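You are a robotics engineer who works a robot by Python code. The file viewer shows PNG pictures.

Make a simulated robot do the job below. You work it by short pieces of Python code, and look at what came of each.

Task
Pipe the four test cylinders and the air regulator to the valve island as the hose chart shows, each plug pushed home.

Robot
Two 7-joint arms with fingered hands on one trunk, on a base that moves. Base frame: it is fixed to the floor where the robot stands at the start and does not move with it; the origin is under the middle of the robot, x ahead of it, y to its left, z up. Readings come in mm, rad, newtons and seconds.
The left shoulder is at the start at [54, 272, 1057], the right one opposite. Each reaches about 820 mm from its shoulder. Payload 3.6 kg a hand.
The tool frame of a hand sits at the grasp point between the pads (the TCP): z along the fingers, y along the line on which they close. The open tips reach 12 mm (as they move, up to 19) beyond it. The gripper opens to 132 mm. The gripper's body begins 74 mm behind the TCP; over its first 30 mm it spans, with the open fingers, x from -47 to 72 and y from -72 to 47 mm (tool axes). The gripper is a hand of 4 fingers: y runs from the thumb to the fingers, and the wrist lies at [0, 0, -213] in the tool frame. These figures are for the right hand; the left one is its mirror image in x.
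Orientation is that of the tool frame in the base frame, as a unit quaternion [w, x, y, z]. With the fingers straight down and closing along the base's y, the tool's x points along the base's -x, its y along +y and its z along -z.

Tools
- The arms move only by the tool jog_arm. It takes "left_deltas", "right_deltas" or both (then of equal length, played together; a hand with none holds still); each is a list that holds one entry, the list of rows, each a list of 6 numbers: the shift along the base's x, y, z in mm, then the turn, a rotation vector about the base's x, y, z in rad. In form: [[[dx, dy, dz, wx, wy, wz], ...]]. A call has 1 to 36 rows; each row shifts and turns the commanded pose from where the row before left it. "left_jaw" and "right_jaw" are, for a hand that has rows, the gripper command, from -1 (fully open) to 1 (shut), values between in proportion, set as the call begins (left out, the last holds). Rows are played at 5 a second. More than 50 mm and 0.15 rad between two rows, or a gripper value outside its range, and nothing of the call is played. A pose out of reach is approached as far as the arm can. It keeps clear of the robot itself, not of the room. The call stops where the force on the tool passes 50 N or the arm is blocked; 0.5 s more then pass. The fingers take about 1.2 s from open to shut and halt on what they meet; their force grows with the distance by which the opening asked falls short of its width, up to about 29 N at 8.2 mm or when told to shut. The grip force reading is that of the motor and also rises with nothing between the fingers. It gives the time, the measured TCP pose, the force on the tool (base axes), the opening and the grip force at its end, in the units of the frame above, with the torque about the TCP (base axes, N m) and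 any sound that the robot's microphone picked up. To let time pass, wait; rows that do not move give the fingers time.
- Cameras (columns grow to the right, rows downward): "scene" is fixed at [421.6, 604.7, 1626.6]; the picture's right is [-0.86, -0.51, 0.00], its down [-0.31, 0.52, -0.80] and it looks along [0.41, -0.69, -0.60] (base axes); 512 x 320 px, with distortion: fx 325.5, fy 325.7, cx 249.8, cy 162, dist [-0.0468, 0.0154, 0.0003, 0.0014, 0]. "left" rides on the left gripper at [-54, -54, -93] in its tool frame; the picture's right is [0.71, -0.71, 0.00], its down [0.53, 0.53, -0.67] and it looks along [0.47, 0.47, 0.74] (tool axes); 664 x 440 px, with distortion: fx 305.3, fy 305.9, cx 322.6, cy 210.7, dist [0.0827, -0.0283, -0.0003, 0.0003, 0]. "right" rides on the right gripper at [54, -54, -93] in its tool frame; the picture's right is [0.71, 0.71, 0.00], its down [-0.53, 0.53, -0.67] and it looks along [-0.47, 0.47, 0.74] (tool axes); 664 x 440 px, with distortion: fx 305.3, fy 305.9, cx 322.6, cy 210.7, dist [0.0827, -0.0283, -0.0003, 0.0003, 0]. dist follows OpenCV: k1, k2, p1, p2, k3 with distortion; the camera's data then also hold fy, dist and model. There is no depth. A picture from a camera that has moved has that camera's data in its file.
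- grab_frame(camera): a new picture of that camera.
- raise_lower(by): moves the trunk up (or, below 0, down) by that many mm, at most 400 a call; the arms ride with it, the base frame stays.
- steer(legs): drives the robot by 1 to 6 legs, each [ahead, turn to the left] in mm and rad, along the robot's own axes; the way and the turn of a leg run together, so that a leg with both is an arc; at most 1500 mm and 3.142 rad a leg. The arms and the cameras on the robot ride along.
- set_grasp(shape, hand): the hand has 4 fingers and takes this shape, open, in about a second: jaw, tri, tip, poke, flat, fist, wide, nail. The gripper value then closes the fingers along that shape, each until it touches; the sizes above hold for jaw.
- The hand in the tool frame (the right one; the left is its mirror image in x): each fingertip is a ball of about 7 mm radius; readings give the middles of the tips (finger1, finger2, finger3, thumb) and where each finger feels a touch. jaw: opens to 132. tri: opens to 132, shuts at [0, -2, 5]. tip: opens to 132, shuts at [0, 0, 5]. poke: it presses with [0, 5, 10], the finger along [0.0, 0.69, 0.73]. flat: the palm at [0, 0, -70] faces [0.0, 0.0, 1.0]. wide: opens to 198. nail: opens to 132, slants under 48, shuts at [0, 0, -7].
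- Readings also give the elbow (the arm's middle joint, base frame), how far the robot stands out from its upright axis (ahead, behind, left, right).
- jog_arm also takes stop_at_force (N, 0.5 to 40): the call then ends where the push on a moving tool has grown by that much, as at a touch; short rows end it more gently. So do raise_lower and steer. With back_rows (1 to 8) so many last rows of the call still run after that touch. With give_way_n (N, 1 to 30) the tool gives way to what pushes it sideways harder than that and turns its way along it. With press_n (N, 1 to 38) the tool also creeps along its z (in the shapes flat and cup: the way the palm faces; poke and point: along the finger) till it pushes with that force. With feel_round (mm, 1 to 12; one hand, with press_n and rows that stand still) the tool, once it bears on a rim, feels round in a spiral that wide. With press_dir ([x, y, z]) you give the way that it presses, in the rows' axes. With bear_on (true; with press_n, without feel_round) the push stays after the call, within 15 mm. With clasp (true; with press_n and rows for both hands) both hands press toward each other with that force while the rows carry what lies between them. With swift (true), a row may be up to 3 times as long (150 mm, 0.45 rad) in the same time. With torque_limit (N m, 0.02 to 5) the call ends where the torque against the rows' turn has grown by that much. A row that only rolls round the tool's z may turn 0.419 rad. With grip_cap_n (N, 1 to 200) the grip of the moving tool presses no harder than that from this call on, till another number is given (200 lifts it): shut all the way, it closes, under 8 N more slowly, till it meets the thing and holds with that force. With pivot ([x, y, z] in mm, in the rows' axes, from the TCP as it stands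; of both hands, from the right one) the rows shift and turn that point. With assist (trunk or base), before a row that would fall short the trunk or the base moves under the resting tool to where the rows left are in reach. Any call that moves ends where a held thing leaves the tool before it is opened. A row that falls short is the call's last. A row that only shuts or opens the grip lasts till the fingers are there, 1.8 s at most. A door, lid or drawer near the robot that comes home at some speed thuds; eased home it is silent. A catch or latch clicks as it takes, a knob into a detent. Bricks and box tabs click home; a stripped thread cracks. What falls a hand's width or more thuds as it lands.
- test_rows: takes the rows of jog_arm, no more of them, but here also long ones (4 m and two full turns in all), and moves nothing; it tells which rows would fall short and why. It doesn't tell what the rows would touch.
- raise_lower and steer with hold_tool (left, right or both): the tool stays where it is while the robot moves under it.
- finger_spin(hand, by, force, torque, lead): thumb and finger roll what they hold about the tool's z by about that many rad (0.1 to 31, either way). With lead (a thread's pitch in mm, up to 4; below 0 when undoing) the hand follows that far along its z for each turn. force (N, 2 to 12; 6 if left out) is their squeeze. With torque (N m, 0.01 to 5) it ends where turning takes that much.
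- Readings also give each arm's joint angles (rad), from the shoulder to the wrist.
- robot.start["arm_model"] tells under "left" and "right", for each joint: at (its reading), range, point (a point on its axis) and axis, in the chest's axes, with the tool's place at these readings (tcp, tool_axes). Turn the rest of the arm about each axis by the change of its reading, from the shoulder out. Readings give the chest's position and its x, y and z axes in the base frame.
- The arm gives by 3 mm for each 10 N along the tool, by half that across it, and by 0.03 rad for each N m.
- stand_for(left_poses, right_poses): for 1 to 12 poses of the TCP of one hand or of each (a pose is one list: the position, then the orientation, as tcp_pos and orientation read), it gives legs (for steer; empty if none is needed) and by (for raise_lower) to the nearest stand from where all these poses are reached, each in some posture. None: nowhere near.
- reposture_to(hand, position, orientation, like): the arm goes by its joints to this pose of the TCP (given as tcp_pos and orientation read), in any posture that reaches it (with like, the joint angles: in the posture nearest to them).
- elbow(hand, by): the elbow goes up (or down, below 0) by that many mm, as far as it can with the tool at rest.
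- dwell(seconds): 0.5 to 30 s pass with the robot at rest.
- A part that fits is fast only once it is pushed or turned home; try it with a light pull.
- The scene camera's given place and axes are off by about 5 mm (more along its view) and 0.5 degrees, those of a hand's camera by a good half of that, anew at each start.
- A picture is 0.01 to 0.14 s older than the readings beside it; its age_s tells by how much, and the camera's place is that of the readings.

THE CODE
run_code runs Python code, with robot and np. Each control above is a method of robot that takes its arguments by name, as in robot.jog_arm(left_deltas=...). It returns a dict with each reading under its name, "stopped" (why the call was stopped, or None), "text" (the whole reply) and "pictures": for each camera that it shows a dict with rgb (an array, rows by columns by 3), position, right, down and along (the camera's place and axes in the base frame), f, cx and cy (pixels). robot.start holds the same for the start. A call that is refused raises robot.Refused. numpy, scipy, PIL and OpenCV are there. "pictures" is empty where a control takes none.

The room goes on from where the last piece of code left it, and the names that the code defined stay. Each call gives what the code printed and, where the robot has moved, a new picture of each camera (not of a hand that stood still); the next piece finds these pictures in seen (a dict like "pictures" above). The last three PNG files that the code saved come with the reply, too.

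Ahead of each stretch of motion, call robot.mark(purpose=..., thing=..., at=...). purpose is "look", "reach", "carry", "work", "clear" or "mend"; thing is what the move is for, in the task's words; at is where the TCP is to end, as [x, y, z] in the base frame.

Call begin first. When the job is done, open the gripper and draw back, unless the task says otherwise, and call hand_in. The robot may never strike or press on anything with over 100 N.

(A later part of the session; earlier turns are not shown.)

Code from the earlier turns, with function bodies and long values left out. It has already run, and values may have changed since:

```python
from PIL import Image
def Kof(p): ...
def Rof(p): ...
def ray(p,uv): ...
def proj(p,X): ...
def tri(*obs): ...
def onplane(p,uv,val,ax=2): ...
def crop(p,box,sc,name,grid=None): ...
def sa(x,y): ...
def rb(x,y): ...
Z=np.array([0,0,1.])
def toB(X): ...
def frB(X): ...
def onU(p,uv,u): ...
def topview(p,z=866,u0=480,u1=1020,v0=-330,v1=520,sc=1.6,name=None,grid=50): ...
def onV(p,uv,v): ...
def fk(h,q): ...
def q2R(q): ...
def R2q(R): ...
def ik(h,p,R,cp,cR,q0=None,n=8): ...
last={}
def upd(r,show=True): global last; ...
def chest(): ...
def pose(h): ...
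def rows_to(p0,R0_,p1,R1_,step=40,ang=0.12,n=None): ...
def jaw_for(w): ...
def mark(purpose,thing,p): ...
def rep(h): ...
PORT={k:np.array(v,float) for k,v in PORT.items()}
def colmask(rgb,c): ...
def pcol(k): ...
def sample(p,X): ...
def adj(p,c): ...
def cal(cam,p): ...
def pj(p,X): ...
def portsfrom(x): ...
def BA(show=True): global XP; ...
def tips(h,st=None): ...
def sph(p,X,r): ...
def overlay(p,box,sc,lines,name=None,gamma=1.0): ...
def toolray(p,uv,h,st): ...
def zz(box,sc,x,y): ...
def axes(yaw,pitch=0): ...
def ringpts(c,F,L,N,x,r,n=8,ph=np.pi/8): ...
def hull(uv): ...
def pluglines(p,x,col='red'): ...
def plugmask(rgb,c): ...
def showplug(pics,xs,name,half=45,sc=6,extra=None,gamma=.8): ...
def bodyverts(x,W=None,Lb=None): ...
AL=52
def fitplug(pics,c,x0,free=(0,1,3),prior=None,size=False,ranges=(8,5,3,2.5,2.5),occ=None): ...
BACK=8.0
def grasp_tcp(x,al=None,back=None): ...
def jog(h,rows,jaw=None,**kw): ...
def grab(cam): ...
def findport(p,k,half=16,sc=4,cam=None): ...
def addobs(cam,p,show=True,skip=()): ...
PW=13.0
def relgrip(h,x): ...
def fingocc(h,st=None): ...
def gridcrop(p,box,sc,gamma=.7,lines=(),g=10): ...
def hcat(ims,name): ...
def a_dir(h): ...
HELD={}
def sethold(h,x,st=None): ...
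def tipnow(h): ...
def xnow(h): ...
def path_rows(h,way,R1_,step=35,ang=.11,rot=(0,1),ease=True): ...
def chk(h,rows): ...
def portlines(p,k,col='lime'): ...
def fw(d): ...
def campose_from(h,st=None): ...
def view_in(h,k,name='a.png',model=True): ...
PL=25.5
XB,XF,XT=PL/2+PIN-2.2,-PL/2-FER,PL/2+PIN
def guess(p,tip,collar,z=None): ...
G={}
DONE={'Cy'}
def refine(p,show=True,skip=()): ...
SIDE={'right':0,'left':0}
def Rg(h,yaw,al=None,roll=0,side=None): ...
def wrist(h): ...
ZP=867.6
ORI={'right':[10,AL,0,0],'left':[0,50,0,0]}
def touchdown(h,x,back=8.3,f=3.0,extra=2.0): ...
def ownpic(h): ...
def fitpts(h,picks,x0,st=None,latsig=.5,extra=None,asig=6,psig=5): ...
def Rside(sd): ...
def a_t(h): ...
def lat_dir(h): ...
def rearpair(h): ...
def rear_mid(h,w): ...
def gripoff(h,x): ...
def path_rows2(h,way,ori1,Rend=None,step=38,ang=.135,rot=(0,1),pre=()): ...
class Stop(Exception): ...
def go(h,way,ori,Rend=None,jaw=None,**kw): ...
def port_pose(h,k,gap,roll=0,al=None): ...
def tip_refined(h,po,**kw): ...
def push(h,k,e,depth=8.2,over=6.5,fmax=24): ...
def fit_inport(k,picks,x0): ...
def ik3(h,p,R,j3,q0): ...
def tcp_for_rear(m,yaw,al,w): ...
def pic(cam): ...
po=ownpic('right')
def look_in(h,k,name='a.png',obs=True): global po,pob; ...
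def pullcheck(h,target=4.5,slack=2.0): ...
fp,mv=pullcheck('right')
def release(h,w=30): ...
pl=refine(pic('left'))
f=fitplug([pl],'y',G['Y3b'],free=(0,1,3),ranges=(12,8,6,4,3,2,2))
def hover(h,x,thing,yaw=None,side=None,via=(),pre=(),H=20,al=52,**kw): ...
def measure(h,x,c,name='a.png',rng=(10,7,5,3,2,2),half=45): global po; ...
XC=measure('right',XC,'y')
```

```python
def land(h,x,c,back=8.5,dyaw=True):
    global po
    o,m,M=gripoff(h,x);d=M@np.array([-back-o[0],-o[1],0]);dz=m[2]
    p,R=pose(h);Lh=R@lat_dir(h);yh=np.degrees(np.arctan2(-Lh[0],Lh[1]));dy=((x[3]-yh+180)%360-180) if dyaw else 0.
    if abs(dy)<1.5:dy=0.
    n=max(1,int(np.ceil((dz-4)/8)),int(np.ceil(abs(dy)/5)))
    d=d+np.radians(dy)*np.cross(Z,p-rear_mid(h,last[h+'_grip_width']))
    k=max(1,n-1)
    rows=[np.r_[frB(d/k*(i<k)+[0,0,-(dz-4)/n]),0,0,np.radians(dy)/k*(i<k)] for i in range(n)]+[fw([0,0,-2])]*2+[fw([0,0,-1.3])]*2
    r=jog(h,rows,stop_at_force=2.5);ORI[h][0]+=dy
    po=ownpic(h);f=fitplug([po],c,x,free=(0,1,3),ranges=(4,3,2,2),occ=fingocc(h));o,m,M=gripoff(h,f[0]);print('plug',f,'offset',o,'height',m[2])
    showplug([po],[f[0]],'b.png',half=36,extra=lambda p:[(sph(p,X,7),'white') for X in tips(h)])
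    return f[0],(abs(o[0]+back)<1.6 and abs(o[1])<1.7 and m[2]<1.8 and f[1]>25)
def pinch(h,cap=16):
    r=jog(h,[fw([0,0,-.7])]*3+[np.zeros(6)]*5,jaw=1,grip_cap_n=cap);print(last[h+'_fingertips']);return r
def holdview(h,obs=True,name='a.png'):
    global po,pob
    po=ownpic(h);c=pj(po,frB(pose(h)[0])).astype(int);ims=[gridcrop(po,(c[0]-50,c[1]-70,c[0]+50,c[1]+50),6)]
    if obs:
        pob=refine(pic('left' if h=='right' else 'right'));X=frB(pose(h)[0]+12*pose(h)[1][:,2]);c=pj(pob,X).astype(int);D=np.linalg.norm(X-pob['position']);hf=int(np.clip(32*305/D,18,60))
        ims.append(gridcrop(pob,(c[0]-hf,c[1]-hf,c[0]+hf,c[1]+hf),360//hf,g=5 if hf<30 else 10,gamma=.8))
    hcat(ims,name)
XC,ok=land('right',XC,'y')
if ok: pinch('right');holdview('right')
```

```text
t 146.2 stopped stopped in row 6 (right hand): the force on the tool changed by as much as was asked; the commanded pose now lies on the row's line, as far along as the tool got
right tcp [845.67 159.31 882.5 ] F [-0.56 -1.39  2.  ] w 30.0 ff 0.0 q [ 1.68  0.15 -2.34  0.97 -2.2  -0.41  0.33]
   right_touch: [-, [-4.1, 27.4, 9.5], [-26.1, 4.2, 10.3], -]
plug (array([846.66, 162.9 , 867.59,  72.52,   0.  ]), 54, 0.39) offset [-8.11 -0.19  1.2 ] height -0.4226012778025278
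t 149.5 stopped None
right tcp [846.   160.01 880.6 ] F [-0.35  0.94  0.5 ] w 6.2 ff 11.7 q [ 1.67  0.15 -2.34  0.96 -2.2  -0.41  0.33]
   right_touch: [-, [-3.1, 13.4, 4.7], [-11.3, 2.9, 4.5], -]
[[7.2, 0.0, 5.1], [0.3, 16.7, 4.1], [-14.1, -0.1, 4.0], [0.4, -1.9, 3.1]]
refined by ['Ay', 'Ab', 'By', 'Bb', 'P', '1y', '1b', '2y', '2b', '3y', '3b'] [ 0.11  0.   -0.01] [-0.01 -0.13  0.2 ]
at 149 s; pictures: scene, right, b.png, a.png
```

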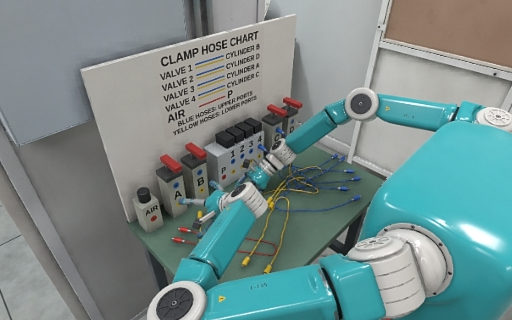

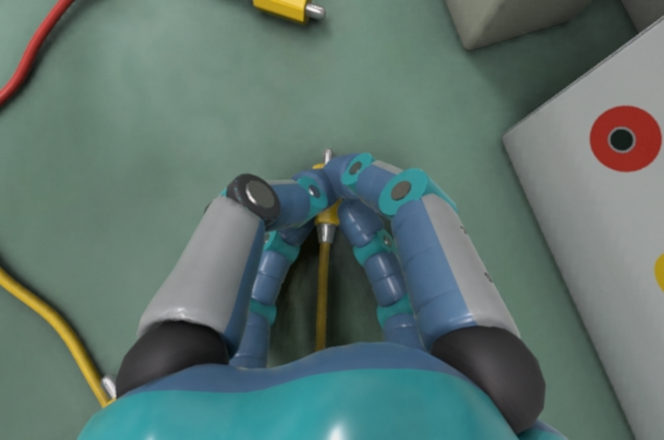

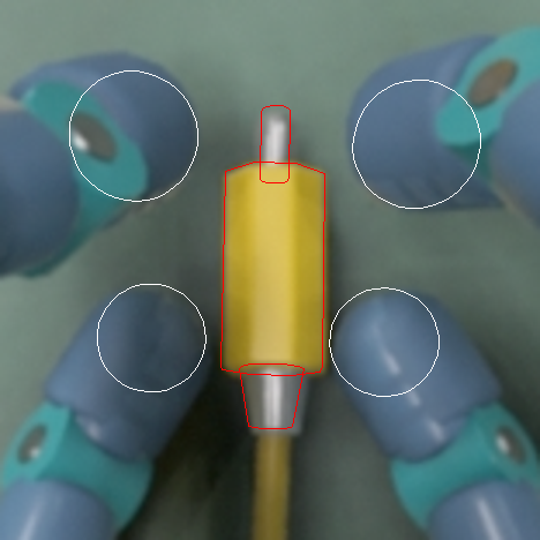

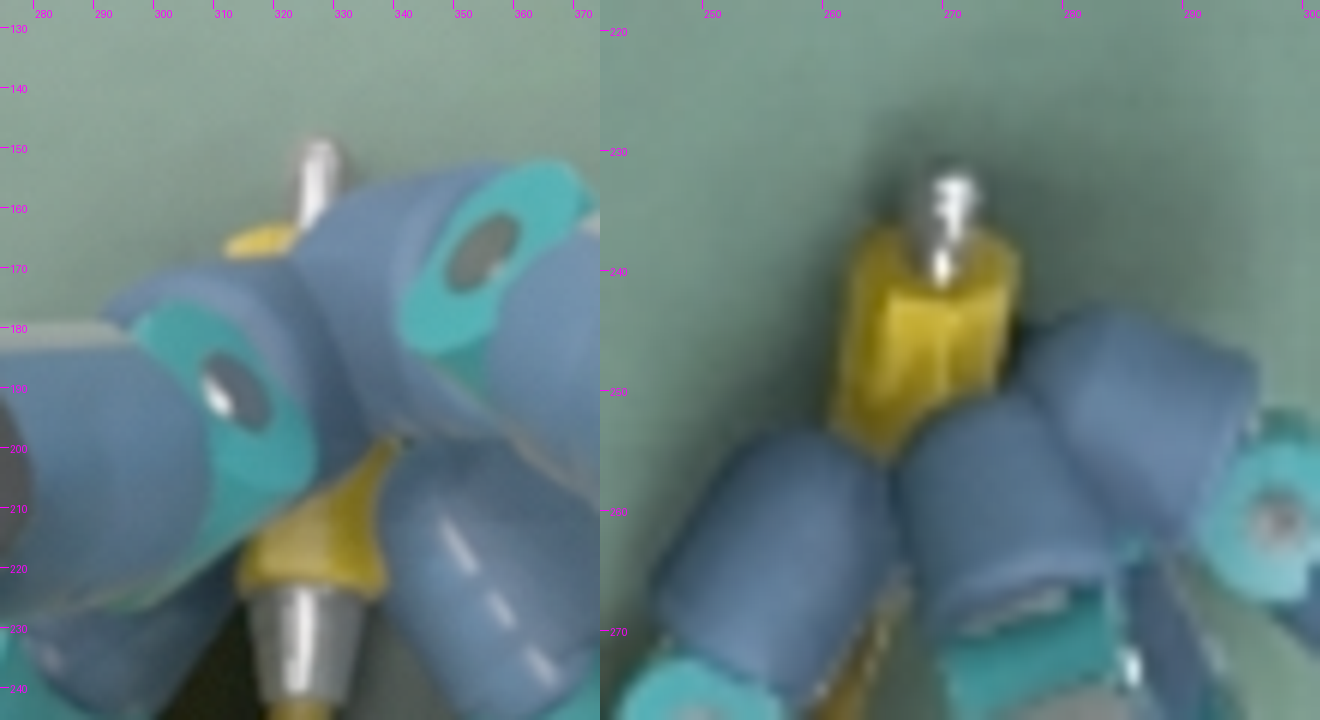

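```python
xx,res=fitpts('right',[(po,XT,(327.7,148.3),.7),(po,XF,(324.3,242.8),.7),(po,-PL/2,(325.3,223),1),(pob,XT,(270.7,232.3),.7),(pob,PL/2,(269.3,239.5),.8)],np.r_[XC[:2],ZP+1,XC[3],0],latsig=2,asig=4,psig=1.5);print(xx,res);relgrip('right',xx)
sethold('right',xx)
mark('carry','yellow hose plug to valve 4',(897,-22,917))
r=go('right',[(846,140,912),(848,95,925)],[10,52,0,-90],pre=[(0,0,4),(0,-1,8)],step=22,ang=.12)
x=look_in('right','4y')
```

```text
[847.17 163.16 867.26  71.43   0.71] [ 0.09  0.76  0.24 -2.11 -0.23  1.32  0.09  0.52  0.17  1.28  0.35 -0.27  0.18  0.34  0.17 -0.89]
tips rel plug (along,left,up)
 [[  4.14  -4.75  14.15]
 [ -6.85 -12.03   1.75]
 [ -6.6   10.05   3.17]
 [  0.21   1.28  12.71]]
held tip [ 4.57 -3.2  28.2 ] axis [ 0.47 -0.42  0.78]
13 rows
t 152.6 stopped None
right tcp [847.63  94.01 924.4 ] F [0.01 0.73 0.  ] w 6.1 ff 11.1 q [ 1.28  0.32 -1.41  1.5  -2.77  1.23  0.74]
   right_touch: [-, [-3.0, 13.0, 6.1], [-12.5, 3.2, 5.9], -]
err [-0.37 -0.99 -0.6 ] [-0.05 -0.08 -0.3 ]
model tip-port [-60.8  126.76   0.88] angles [7.8  0.85] [[7.2, 0.0, 5.1], [-0.2, 14.7, 4.8], [-14.1, -0.1, 4.0], [0.2, -1.5, 2.3]]
refined by ['Ay', 'Ab', 'By', 'Bb', 'P', '1y', '1b', '2y', '2b', '3y', '3b', '4y'] [ 0.11  0.   -0.03] [-0.14 -0.16  0.19]
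at 153 s; pictures: scene, right, a.png
```

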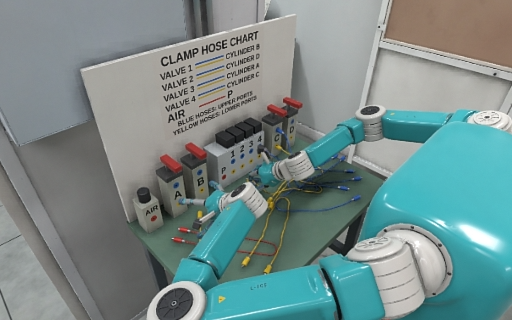

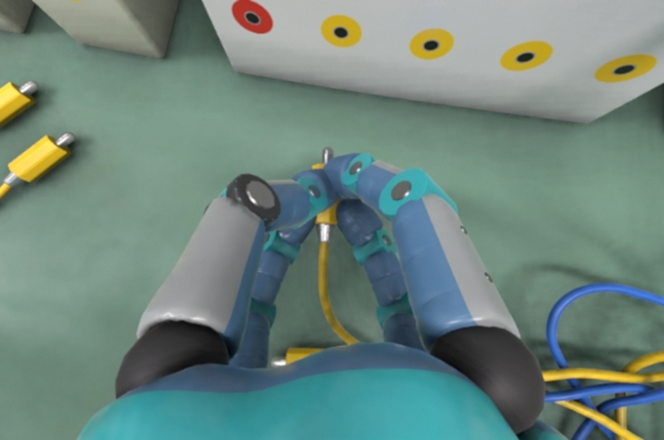

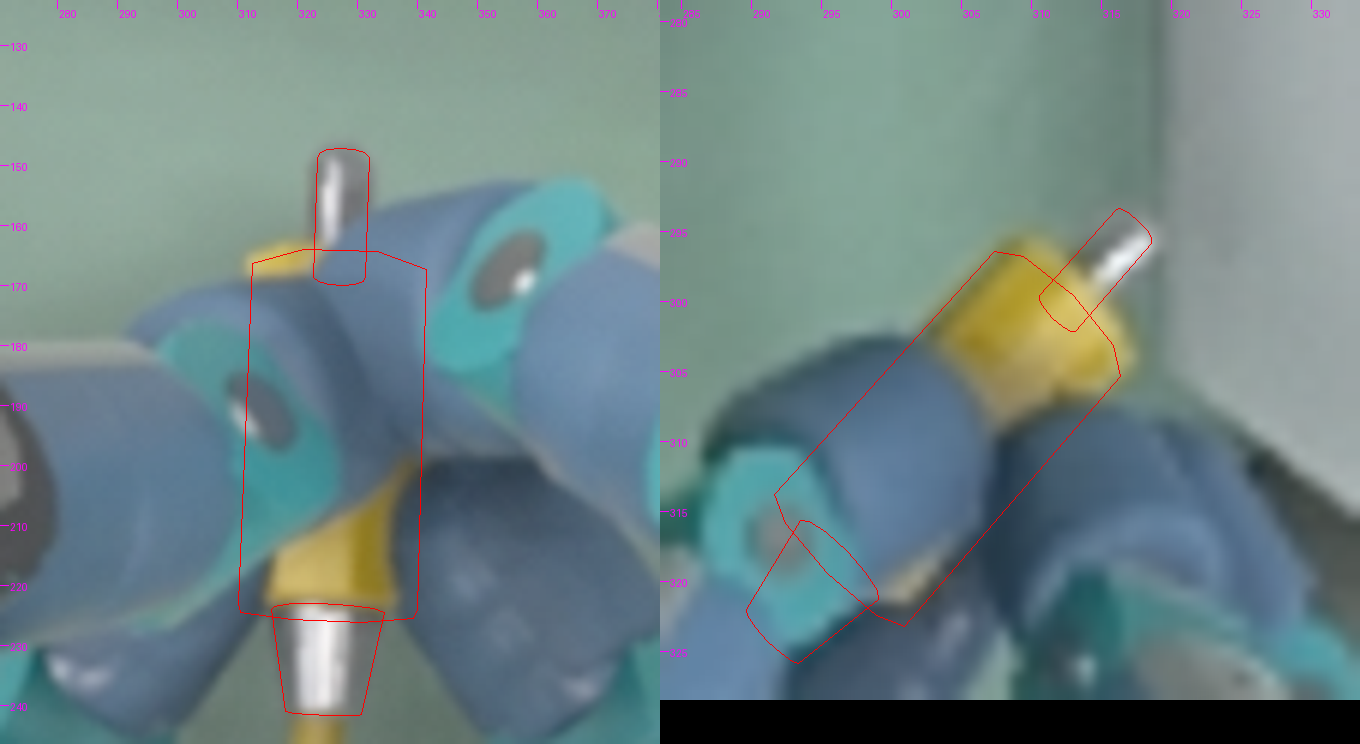

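```python
tp,tR=port_pose('right','4y',9,roll=-54);print(tp)
mark('carry','yellow hose plug to valve 4',tp)
r=go('right',[(875,30,922),tp+[-6,8,0],tp],[0,52,-54,-90],tR,step=25,ang=.12,rot=(0,.8))
x=look_in('right','4y')
t=tip_refined('right',po);print(t-PORT['4y'])
```

```text
[899.4  -18.51 918.29]
12 rows
t 155.4 stopped None
right tcp [899.12 -18.63 918.8 ] F [-0.46  1.33  0.2 ] w 6.2 ff 11.0 q [ 1.52  0.1  -1.9   1.05 -2.49  1.49  0.33]
   right_touch: [-, [-3.3, 12.5, 7.4], [-11.8, 2.9, 7.1], -]
err [-0.28 -0.12  0.51] [0.22 0.2  0.26]
model tip-port [-9.26  0.02  0.38] angles [ 0.26 -0.2 ] [[7.2, 0.0, 5.1], [-0.2, 14.7, 4.8], [-14.1, -0.1, 4.0], [0.2, -1.5, 2.3]]
refined by ['Ay', 'Ab', 'By', 'Bb', 'P', '1y', '1b', '2y', '2b', '3y', '3b', '4y'] [ 0.11  0.01 -0.01] [-0.01 -0.08  0.29]
refined by ['3y', '3b', '4y'] [ 0.04 -0.02  0.07] [-0.08 -1.17 -0.4 ]
[-8.09  0.61  0.62]
at 155 s; pictures: scene, right, a.png
```

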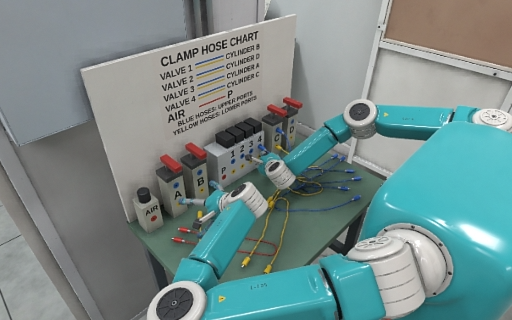

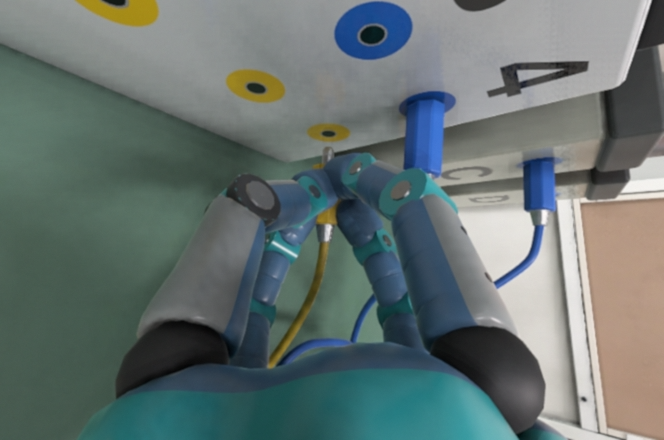

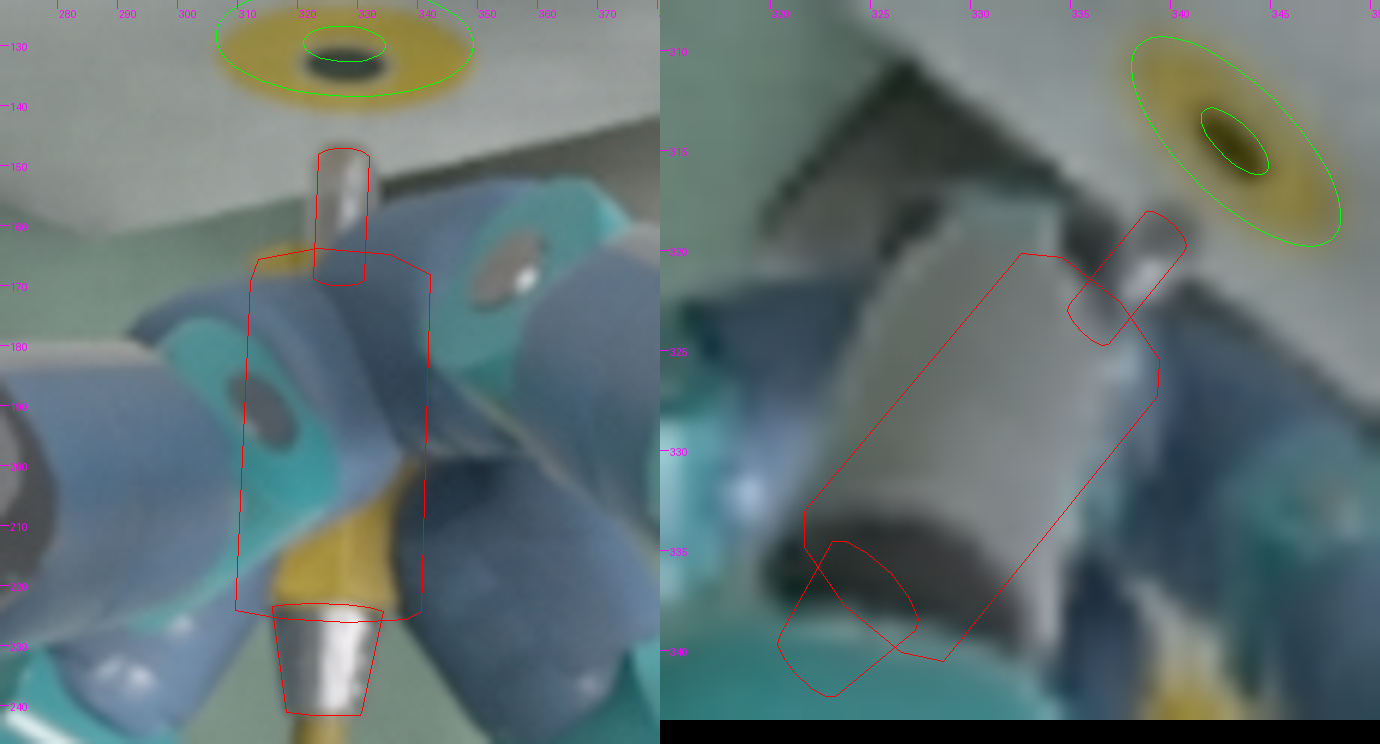

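```python
e=PORT['4y']-t;e[1:]*=.8
r=push('right','4y',e,over=6.0,fmax=22)
x=look_in('right','4y')
```

```text
t 157.5 stopped None
right tcp [915.81 -16.78 917.6 ] F [-10.2   -0.95  -1.1 ] w 5.4 ff 16.2 q [ 1.5   0.07 -1.9   0.92 -2.48  1.43  0.27]
   right_touch: [-, [-2.5, 12.6, 7.1], [-12.5, 3.2, 6.2], -]
tip-port [ 7.32  1.67 -0.88] torque [0.03, -0.02, -0.14] [[7.2, 0.0, 5.1], [-0.2, 14.7, 4.8], [-13.1, -0.2, 3.8], [-0.2, -0.3, 2.2]]
model tip-port [ 7.32  1.67 -0.88] angles [-0.19 -0.33] [[7.2, 0.0, 5.1], [-0.2, 14.7, 4.8], [-13.1, -0.2, 3.8], [-0.2, -0.3, 2.2]]
refined by ['Ay', 'Ab', 'By', 'Bb', 'P', '1y', '1b', '2y', '2b', '3b'] [0.   0.11 0.02] [ 0.12 -0.52 -0.98]
at 158 s; pictures: scene, right, a.png
```

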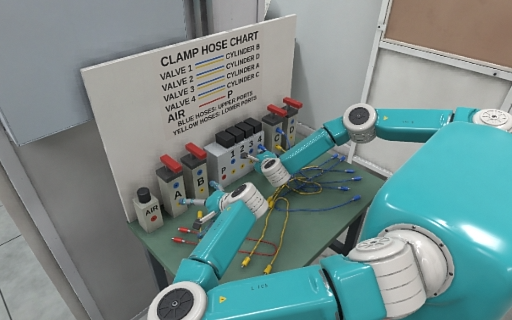

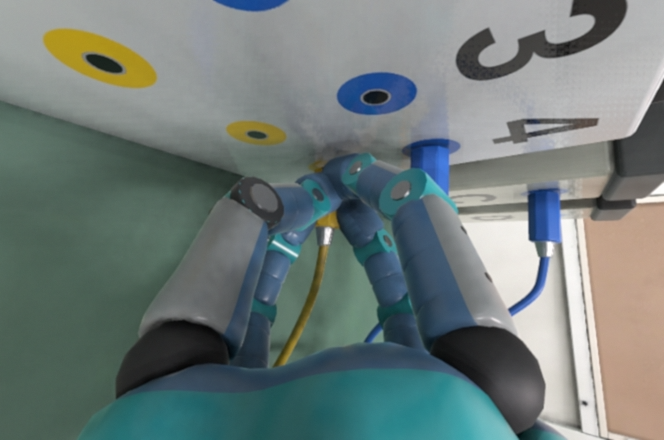

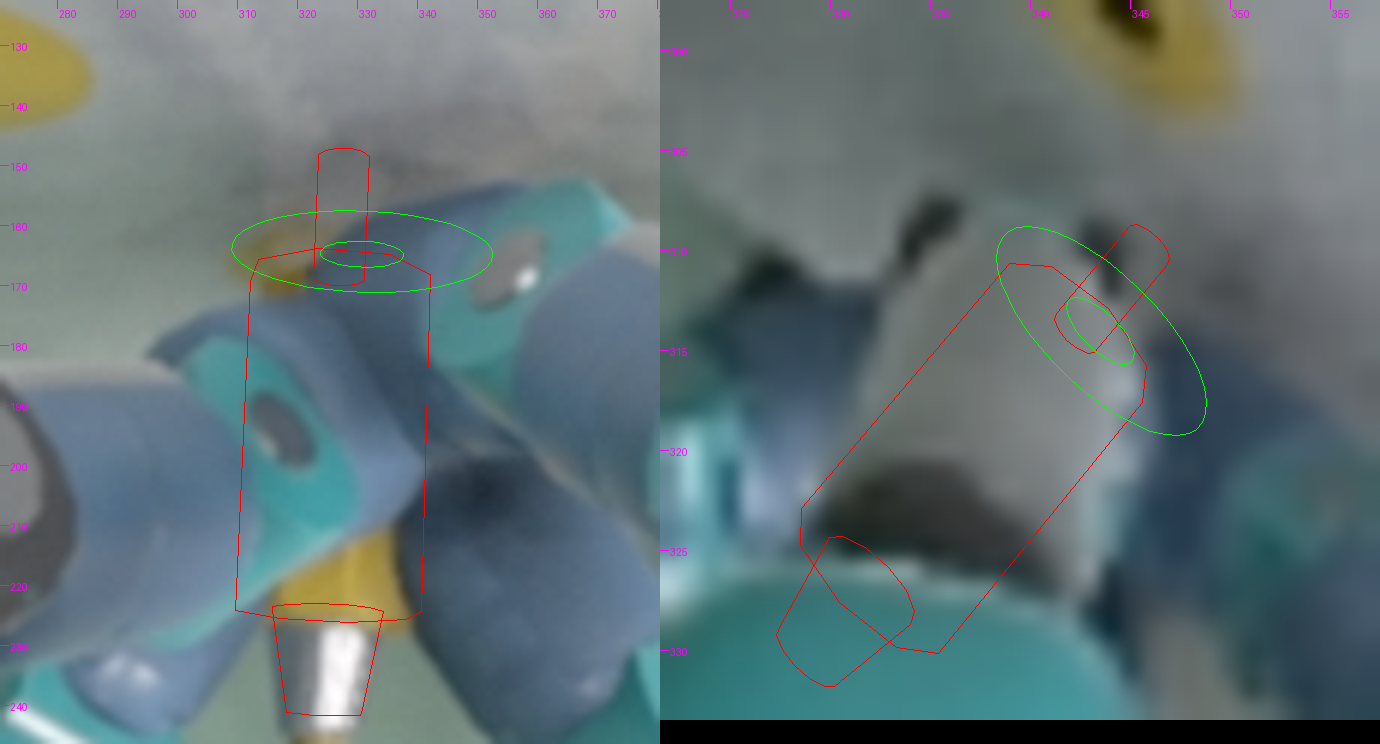

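```python
r=jog('right',[fw([2,-.3,0]),fw([1.5,0,0])],stop_at_force=12);print(tipnow('right')[0]-PORT['4y'],last['right_fingertips'])
x=look_in('right','4y',obs=False)
```

```text
t 158.5 stopped None
right tcp [917.82 -16.56 917.6 ] F [-13.6   -0.21  -0.4 ] w 5.4 ff 15.5 q [ 1.5   0.06 -1.9   0.9  -2.48  1.42  0.26]
   right_touch: [-, [-2.9, 13.6, 7.1], [-12.8, 2.8, 7.5], -]
   heard: snap
[ 9.34  1.95 -0.93] [[7.2, 0.0, 5.1], [-0.2, 14.7, 4.8], [-13.1, -0.2, 3.8], [-0.2, -0.3, 2.2]]
model tip-port [ 9.34  1.95 -0.93] angles [-0.11 -0.39] [[7.2, 0.0, 5.1], [-0.2, 14.7, 4.8], [-13.1, -0.2, 3.8], [-0.2, -0.3, 2.2]]
at 159 s; pictures: scene, a.png
```

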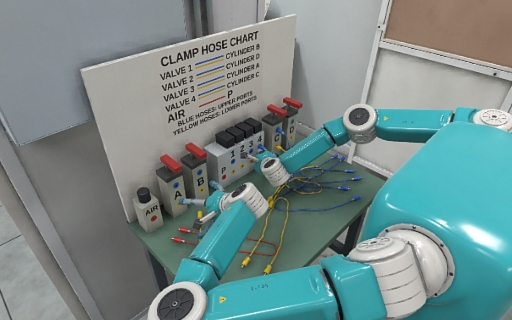

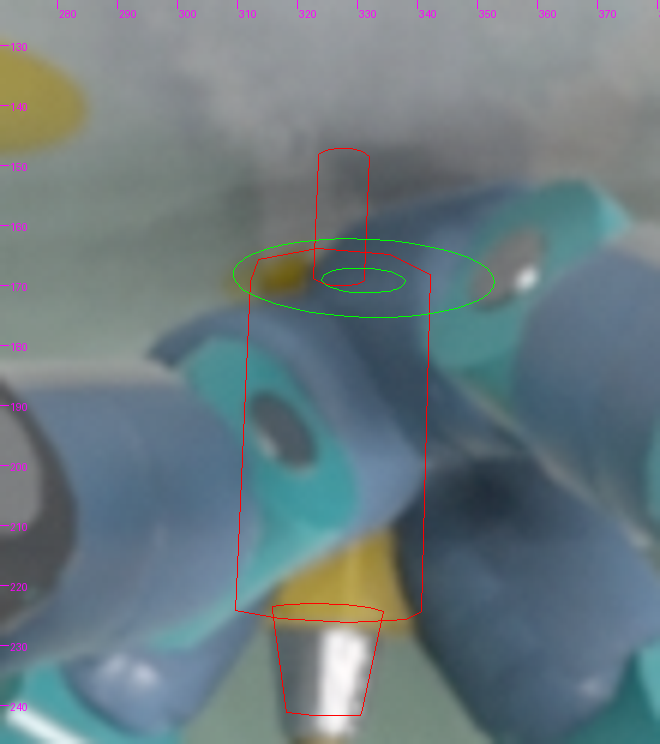

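```python
def finish(h,k,thing,w=28):
    fp,mv=pullcheck(h)
    if fp<2.2 and mv>-2.5: fp,m2=pullcheck(h);mv+=m2
    assert fp>2 and mv>-4,(fp,mv)
    DONE.add(k);mark('clear',thing,pose(h)[0]-30*pose(h)[1][:,2])
    jog(h,[np.zeros(6)]*2,jaw=jaw_for(w))
finish('right','4y','yellow hose plug in valve 4')
mark('reach','yellow hose plug',(765,80,950))
r=go('right',[(835,35,965),(775,75,965)],[95,52,0,-90],pre=[(-8,4,3),(-16,12,9)],jaw=jaw_for(30),rot=(0,1))
pr=ownpic('right');ps=pic('scene')
Image.fromarray(pr['rgb']).resize((1328,880),Image.BICUBIC).save('a.png')
topview(ps,z=866,name='b.png')
```

```text
t 159.6 stopped None
right tcp [915.6  -19.11 918.6 ] F [ 4.37  3.03 -2.5 ] w 5.3 ff 16.1 q [ 1.51  0.08 -1.9   0.95 -2.49  1.43  0.28]
   right_touch: [-, [-3.6, 13.4, 7.0], [-12.3, 3.1, 8.0], -]
PULL 4.369041368928193 moved [-2.22 -2.56  1.  ]
t 161.5 stopped None
right tcp [913.16 -18.11 916.6 ] F [-3.23  0.07  0.  ] w 28.8 ff 0.0 q [ 1.51  0.08 -1.9   0.95 -2.49  1.44  0.28]
   right_touch: [[25.5, -4.2, 8.7], -, -, [4.0, -22.3, 12.5]]
18 rows
t 165.5 stopped None
right tcp [775.34  73.23 965.9 ] F [ 0.07  0.12 -0.2 ] w 30.1 ff 0.0 q [ 1.88  0.5  -2.34  1.39 -2.49 -0.67  0.25]
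err [ 0.34 -1.77  0.9 ] [-0.3  -0.17 -0.27]
at 166 s; pictures: scene, right, a.png, b.png
```

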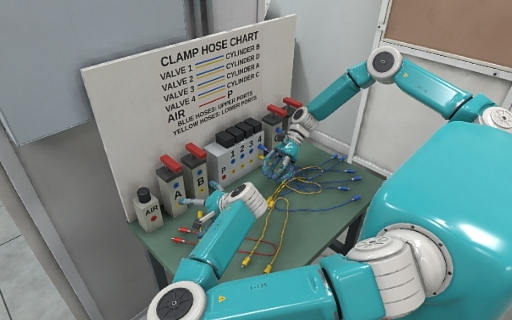

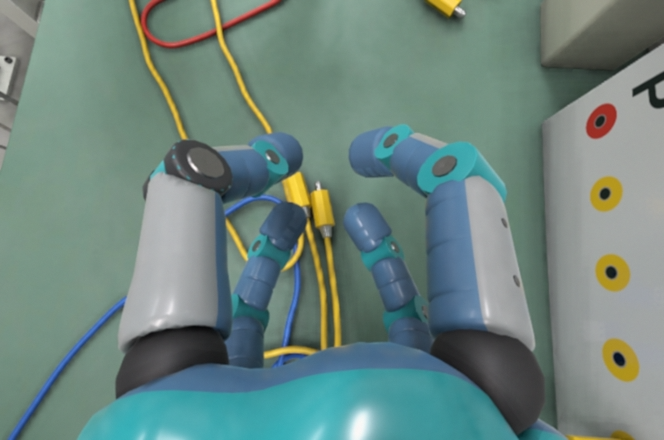

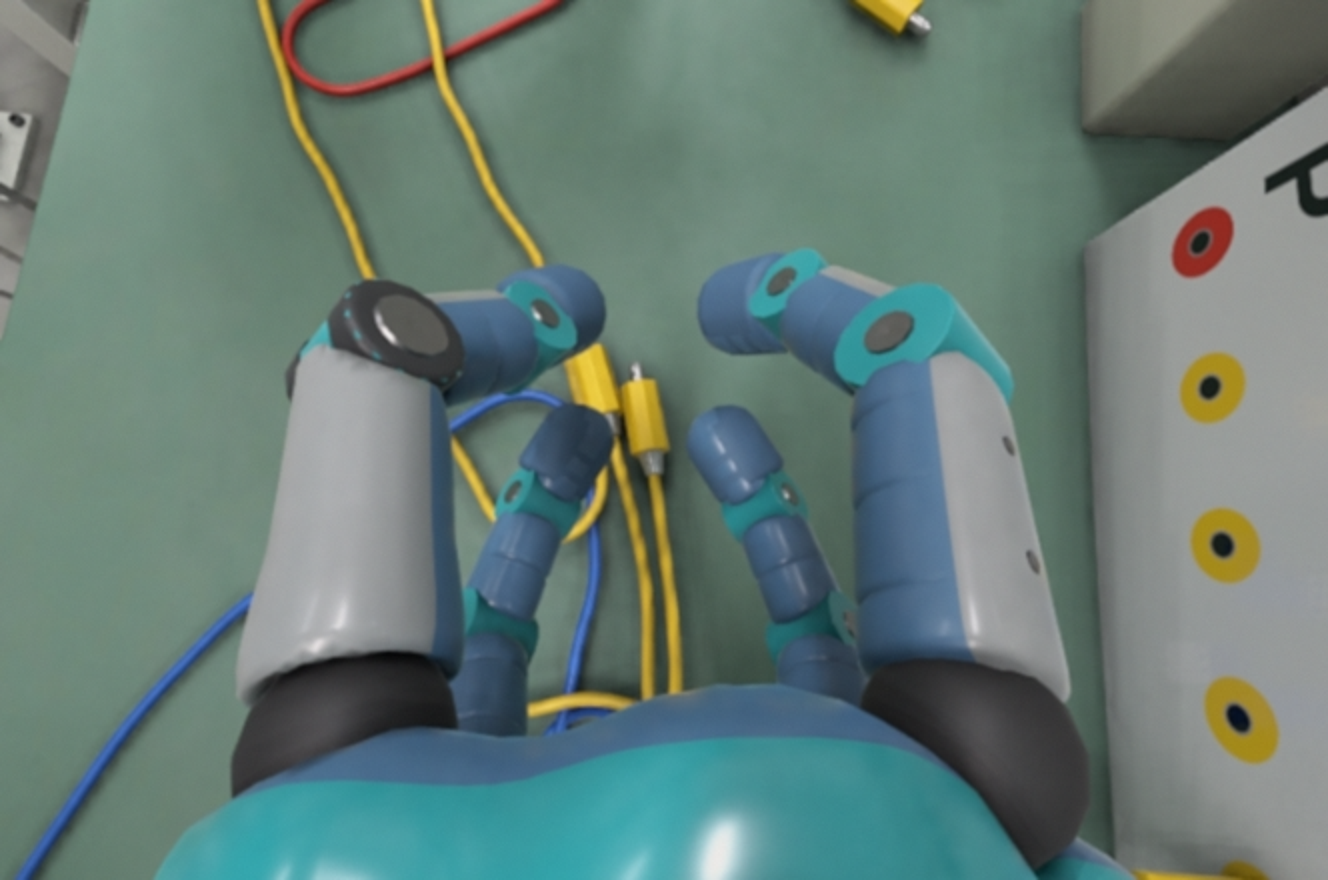

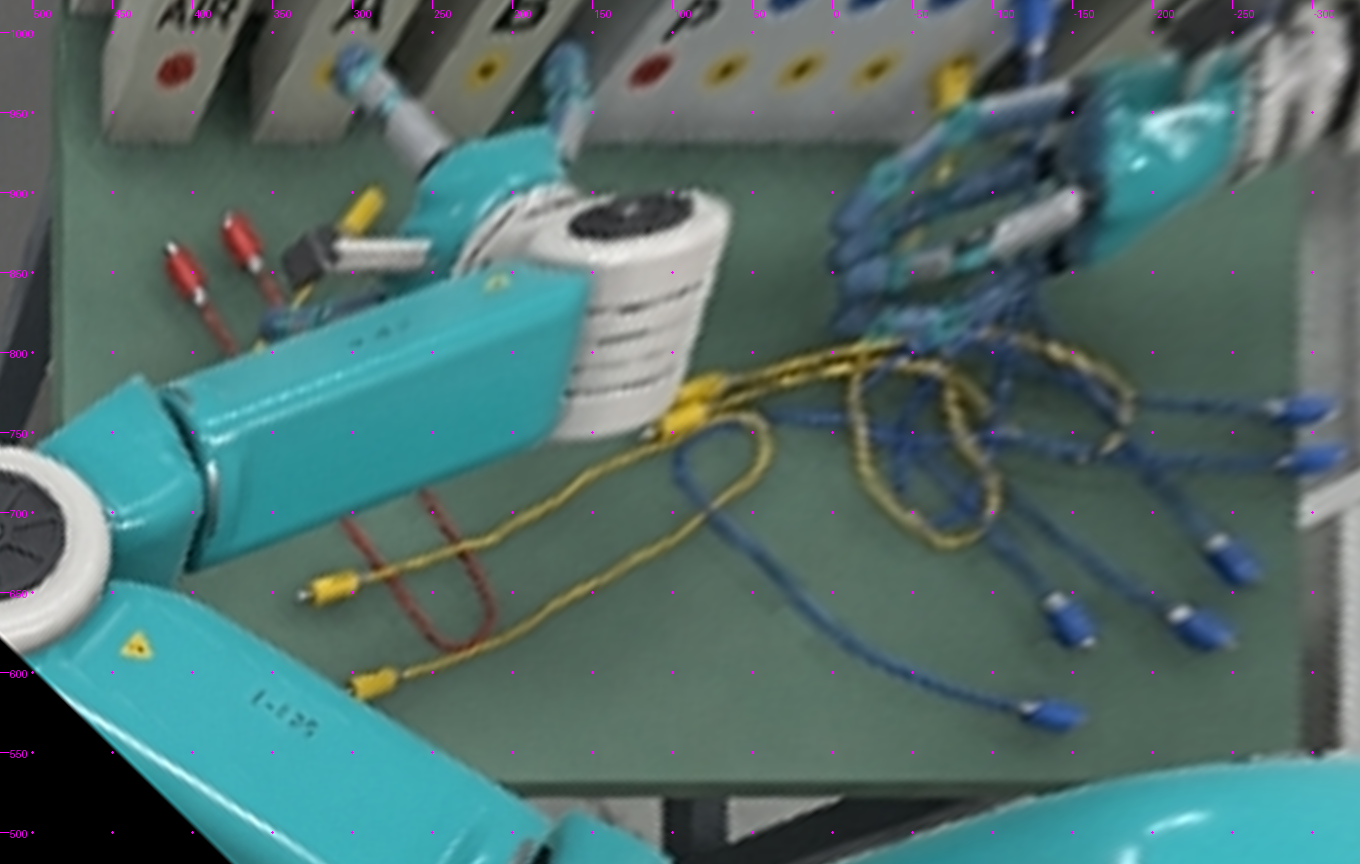

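```python
print(AL,BACK,XT,XB,XF,PL,PW)
pr=ownpic('right');pl=pic('left');ps=pic('scene')
Image.fromarray(pr['rgb']).resize((1328,880),Image.BICUBIC).save('a.png')
Image.fromarray(pl['rgb']).resize((1328,880),Image.BICUBIC).save('b.png')
Image.fromarray(ps['rgb']).resize((1536,960),Image.BICUBIC).save('c.png')
```

```text
52 8.0 22.25 20.05 -20.25 25.5 13.0
at 166 s; pictures: a.png, b.png, c.png
```

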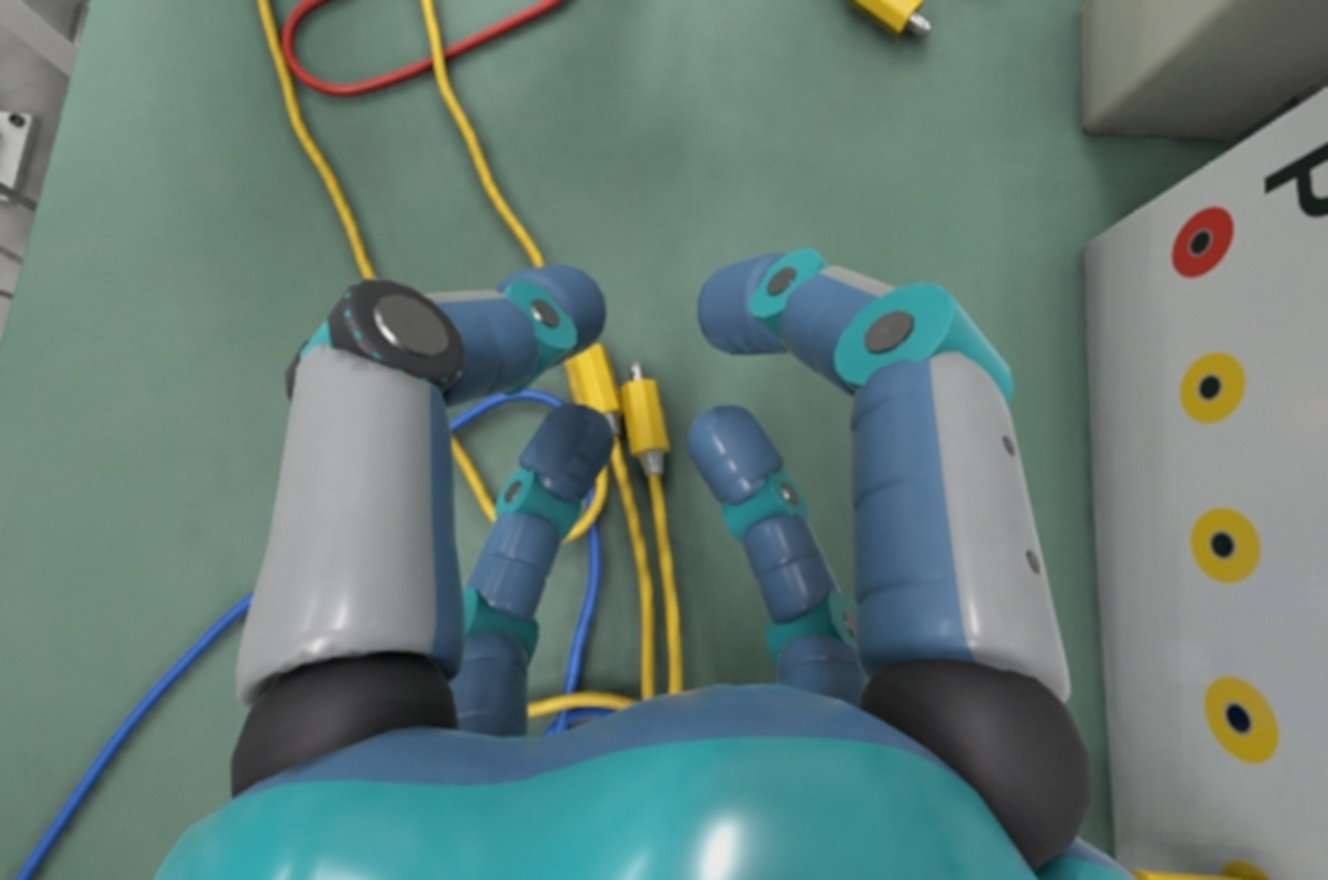

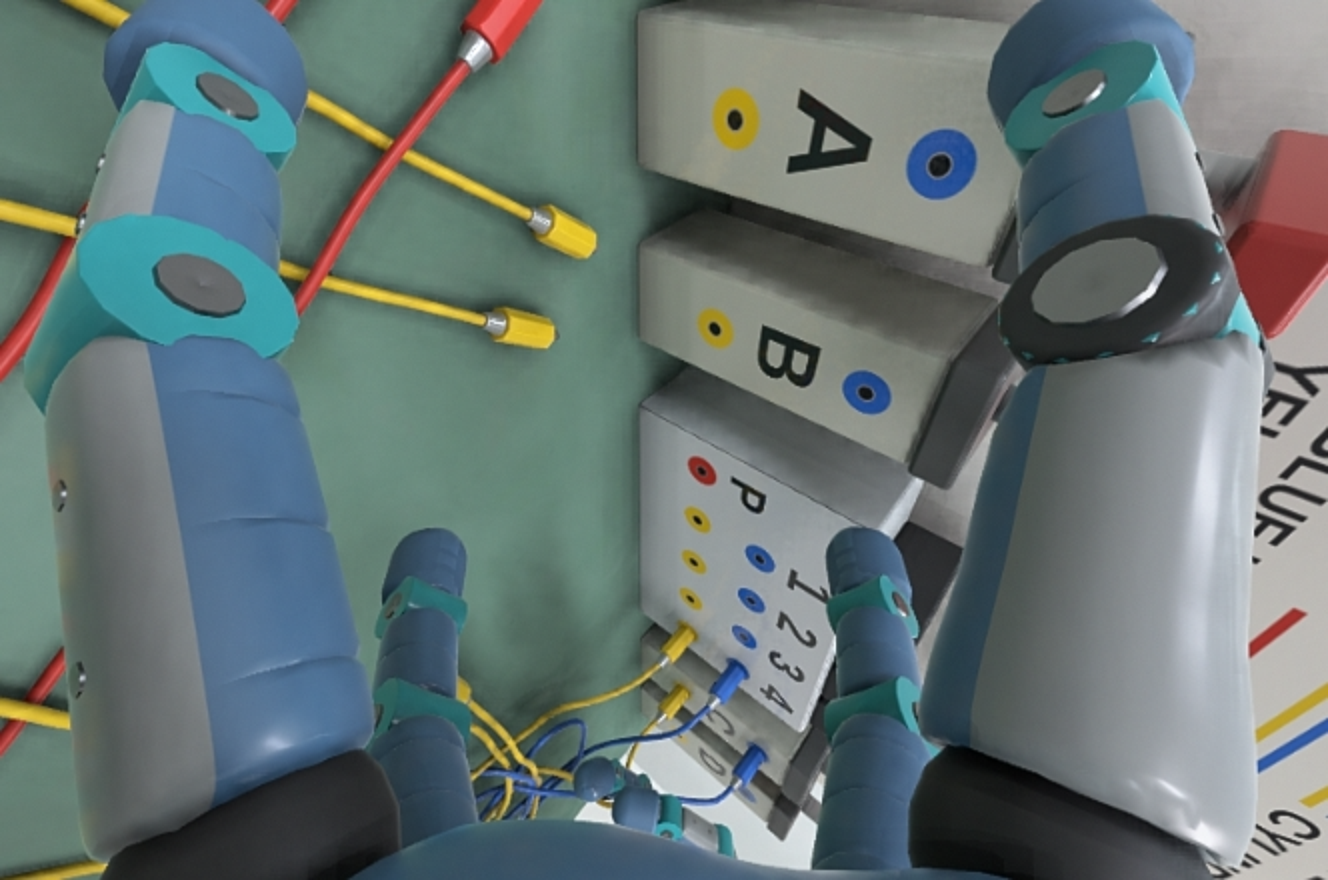

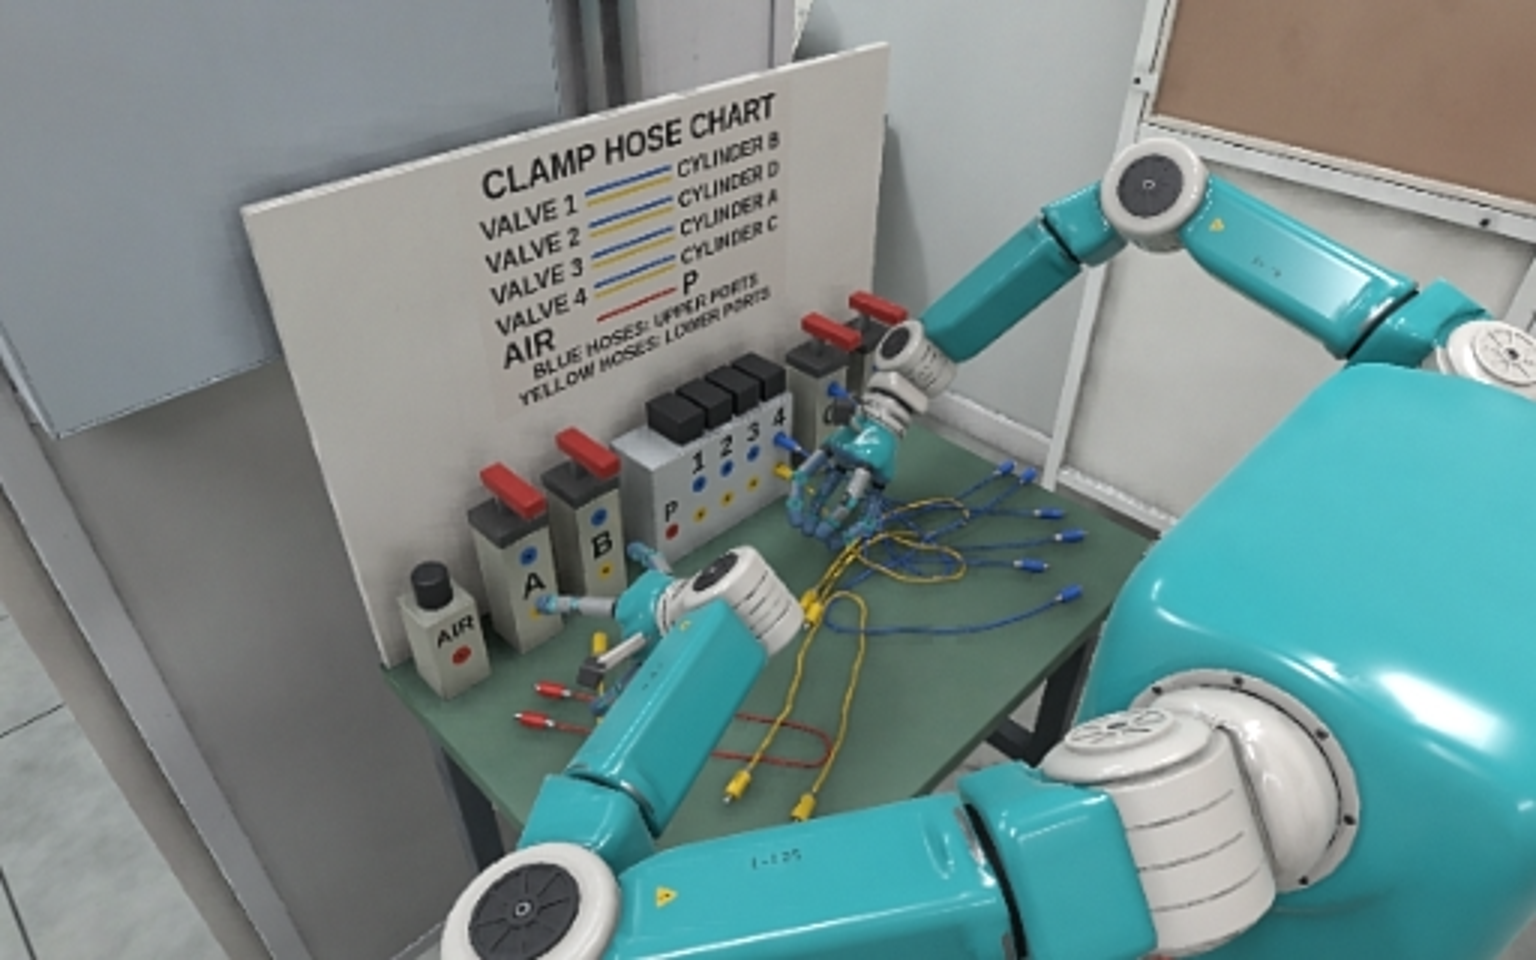

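```python
prr=refine(pr)
xa,da=guess(pr,(636/2,364/2),(652/2,474/2));print(xa,da)
fa=fitplug([pr],'y',xa,free=(0,1,3),ranges=(4,3,2,2),occ=fingocc('right'));print(fa)
xb=np.array([760,92,ZP,110,0.])
fb=fitplug([pr],'y',xb,free=(0,1,3),ranges=(4,3,2,2),occ=fingocc('right'));print(fb)
im=gridcrop(pr,(250,140,380,290),8,lines=pluglines(pr,fa[0])+pluglines(pr,fb[0]),gamma=.8)
im2=gridcrop(pr,(250,140,380,290),8,gamma=.8)
hcat([im,im2],'a.png')
c=pj(ps,frB(fa[0][:3])).astype(int)
gridcrop(ps,(c[0]-40,c[1]-45,c[0]+70,c[1]+30),12,lines=pluglines(ps,fa[0])+pluglines(ps,fb[0])).save('b.png')
```

```text
refined by ['P', '1y', '2y', '3y'] [ 0.15  0.11 -0.09] [ 0.43 -0.85 -0.11]
[773.   85.  867.6 103.1   0. ] 41.10163775155272
(array([772.92,  86.65, 867.6 , 105.51,   0.  ]), 36, 0.17)
(array([760. ,  92. , 867.6, 110. ,   0. ]), 0, 9)
at 166 s; pictures: b.png
```

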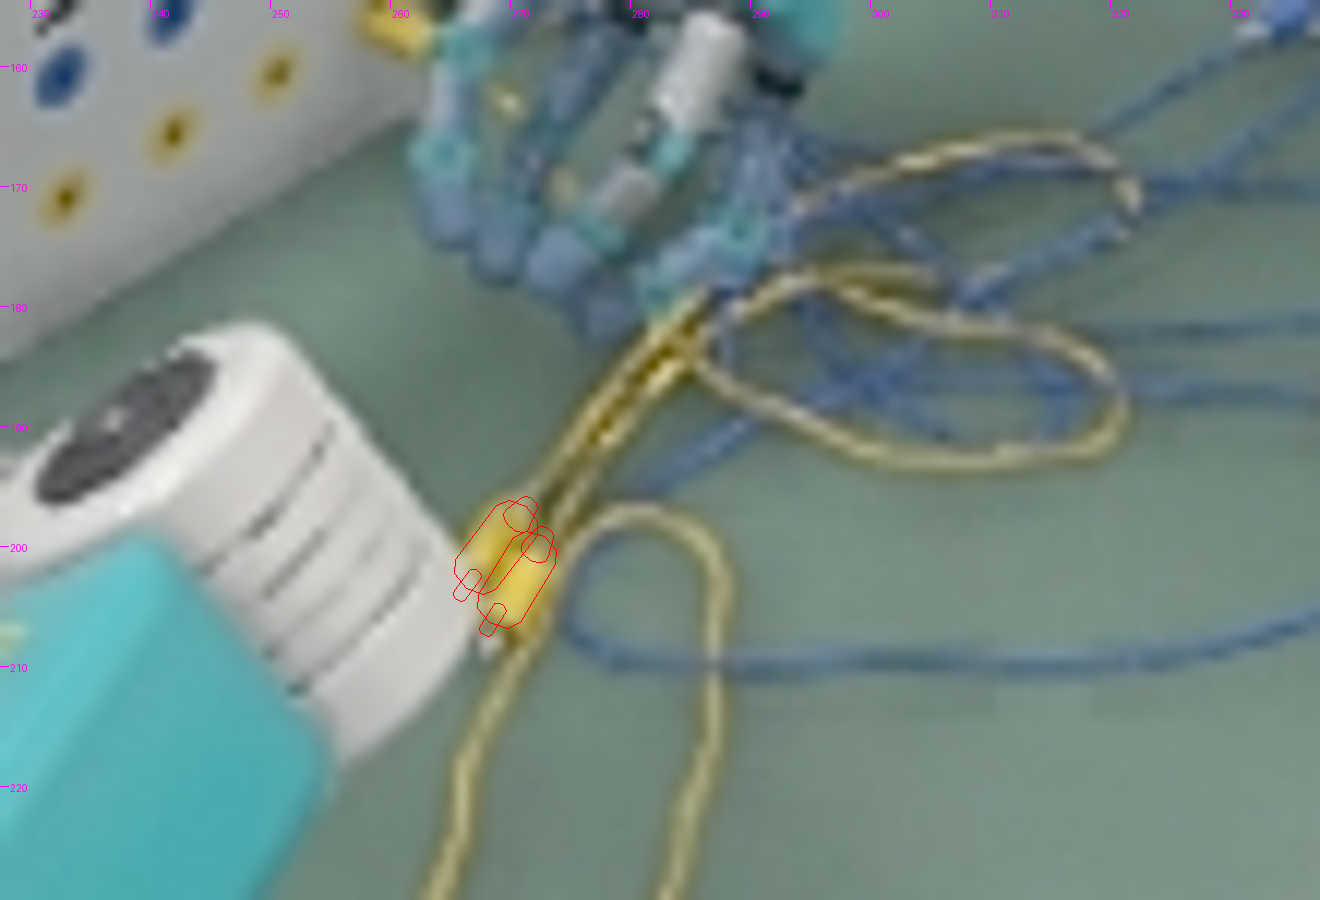

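View a.png

```text
The path a.png is not an absolute path, it should start with `/`. Maybe you meant /a.png?
```

```python
import os;print(os.getcwd())
xb0=np.r_[toB(onplane(pr,(297,190),ZP)),115,0];print(xb0)
fb=fitplug([pr],'y',xb0,free=(0,1,3),ranges=(3,2,2,2));print(fb)
im=gridcrop(pr,(260,150,360,270),8,lines=pluglines(pr,fa[0])+pluglines(pr,fb[0]),gamma=.8)
im2=gridcrop(pr,(260,150,360,270),8,gamma=.8)
hcat([im,im2],'d.png')
```

```text
/workdir/runs/start0
[753.24  98.59 867.6  115.     0.  ]
(array([754.8 ,  97.27, 867.6 , 113.86,   0.  ]), 25, 0.13)
at 166 s; pictures: d.png
```

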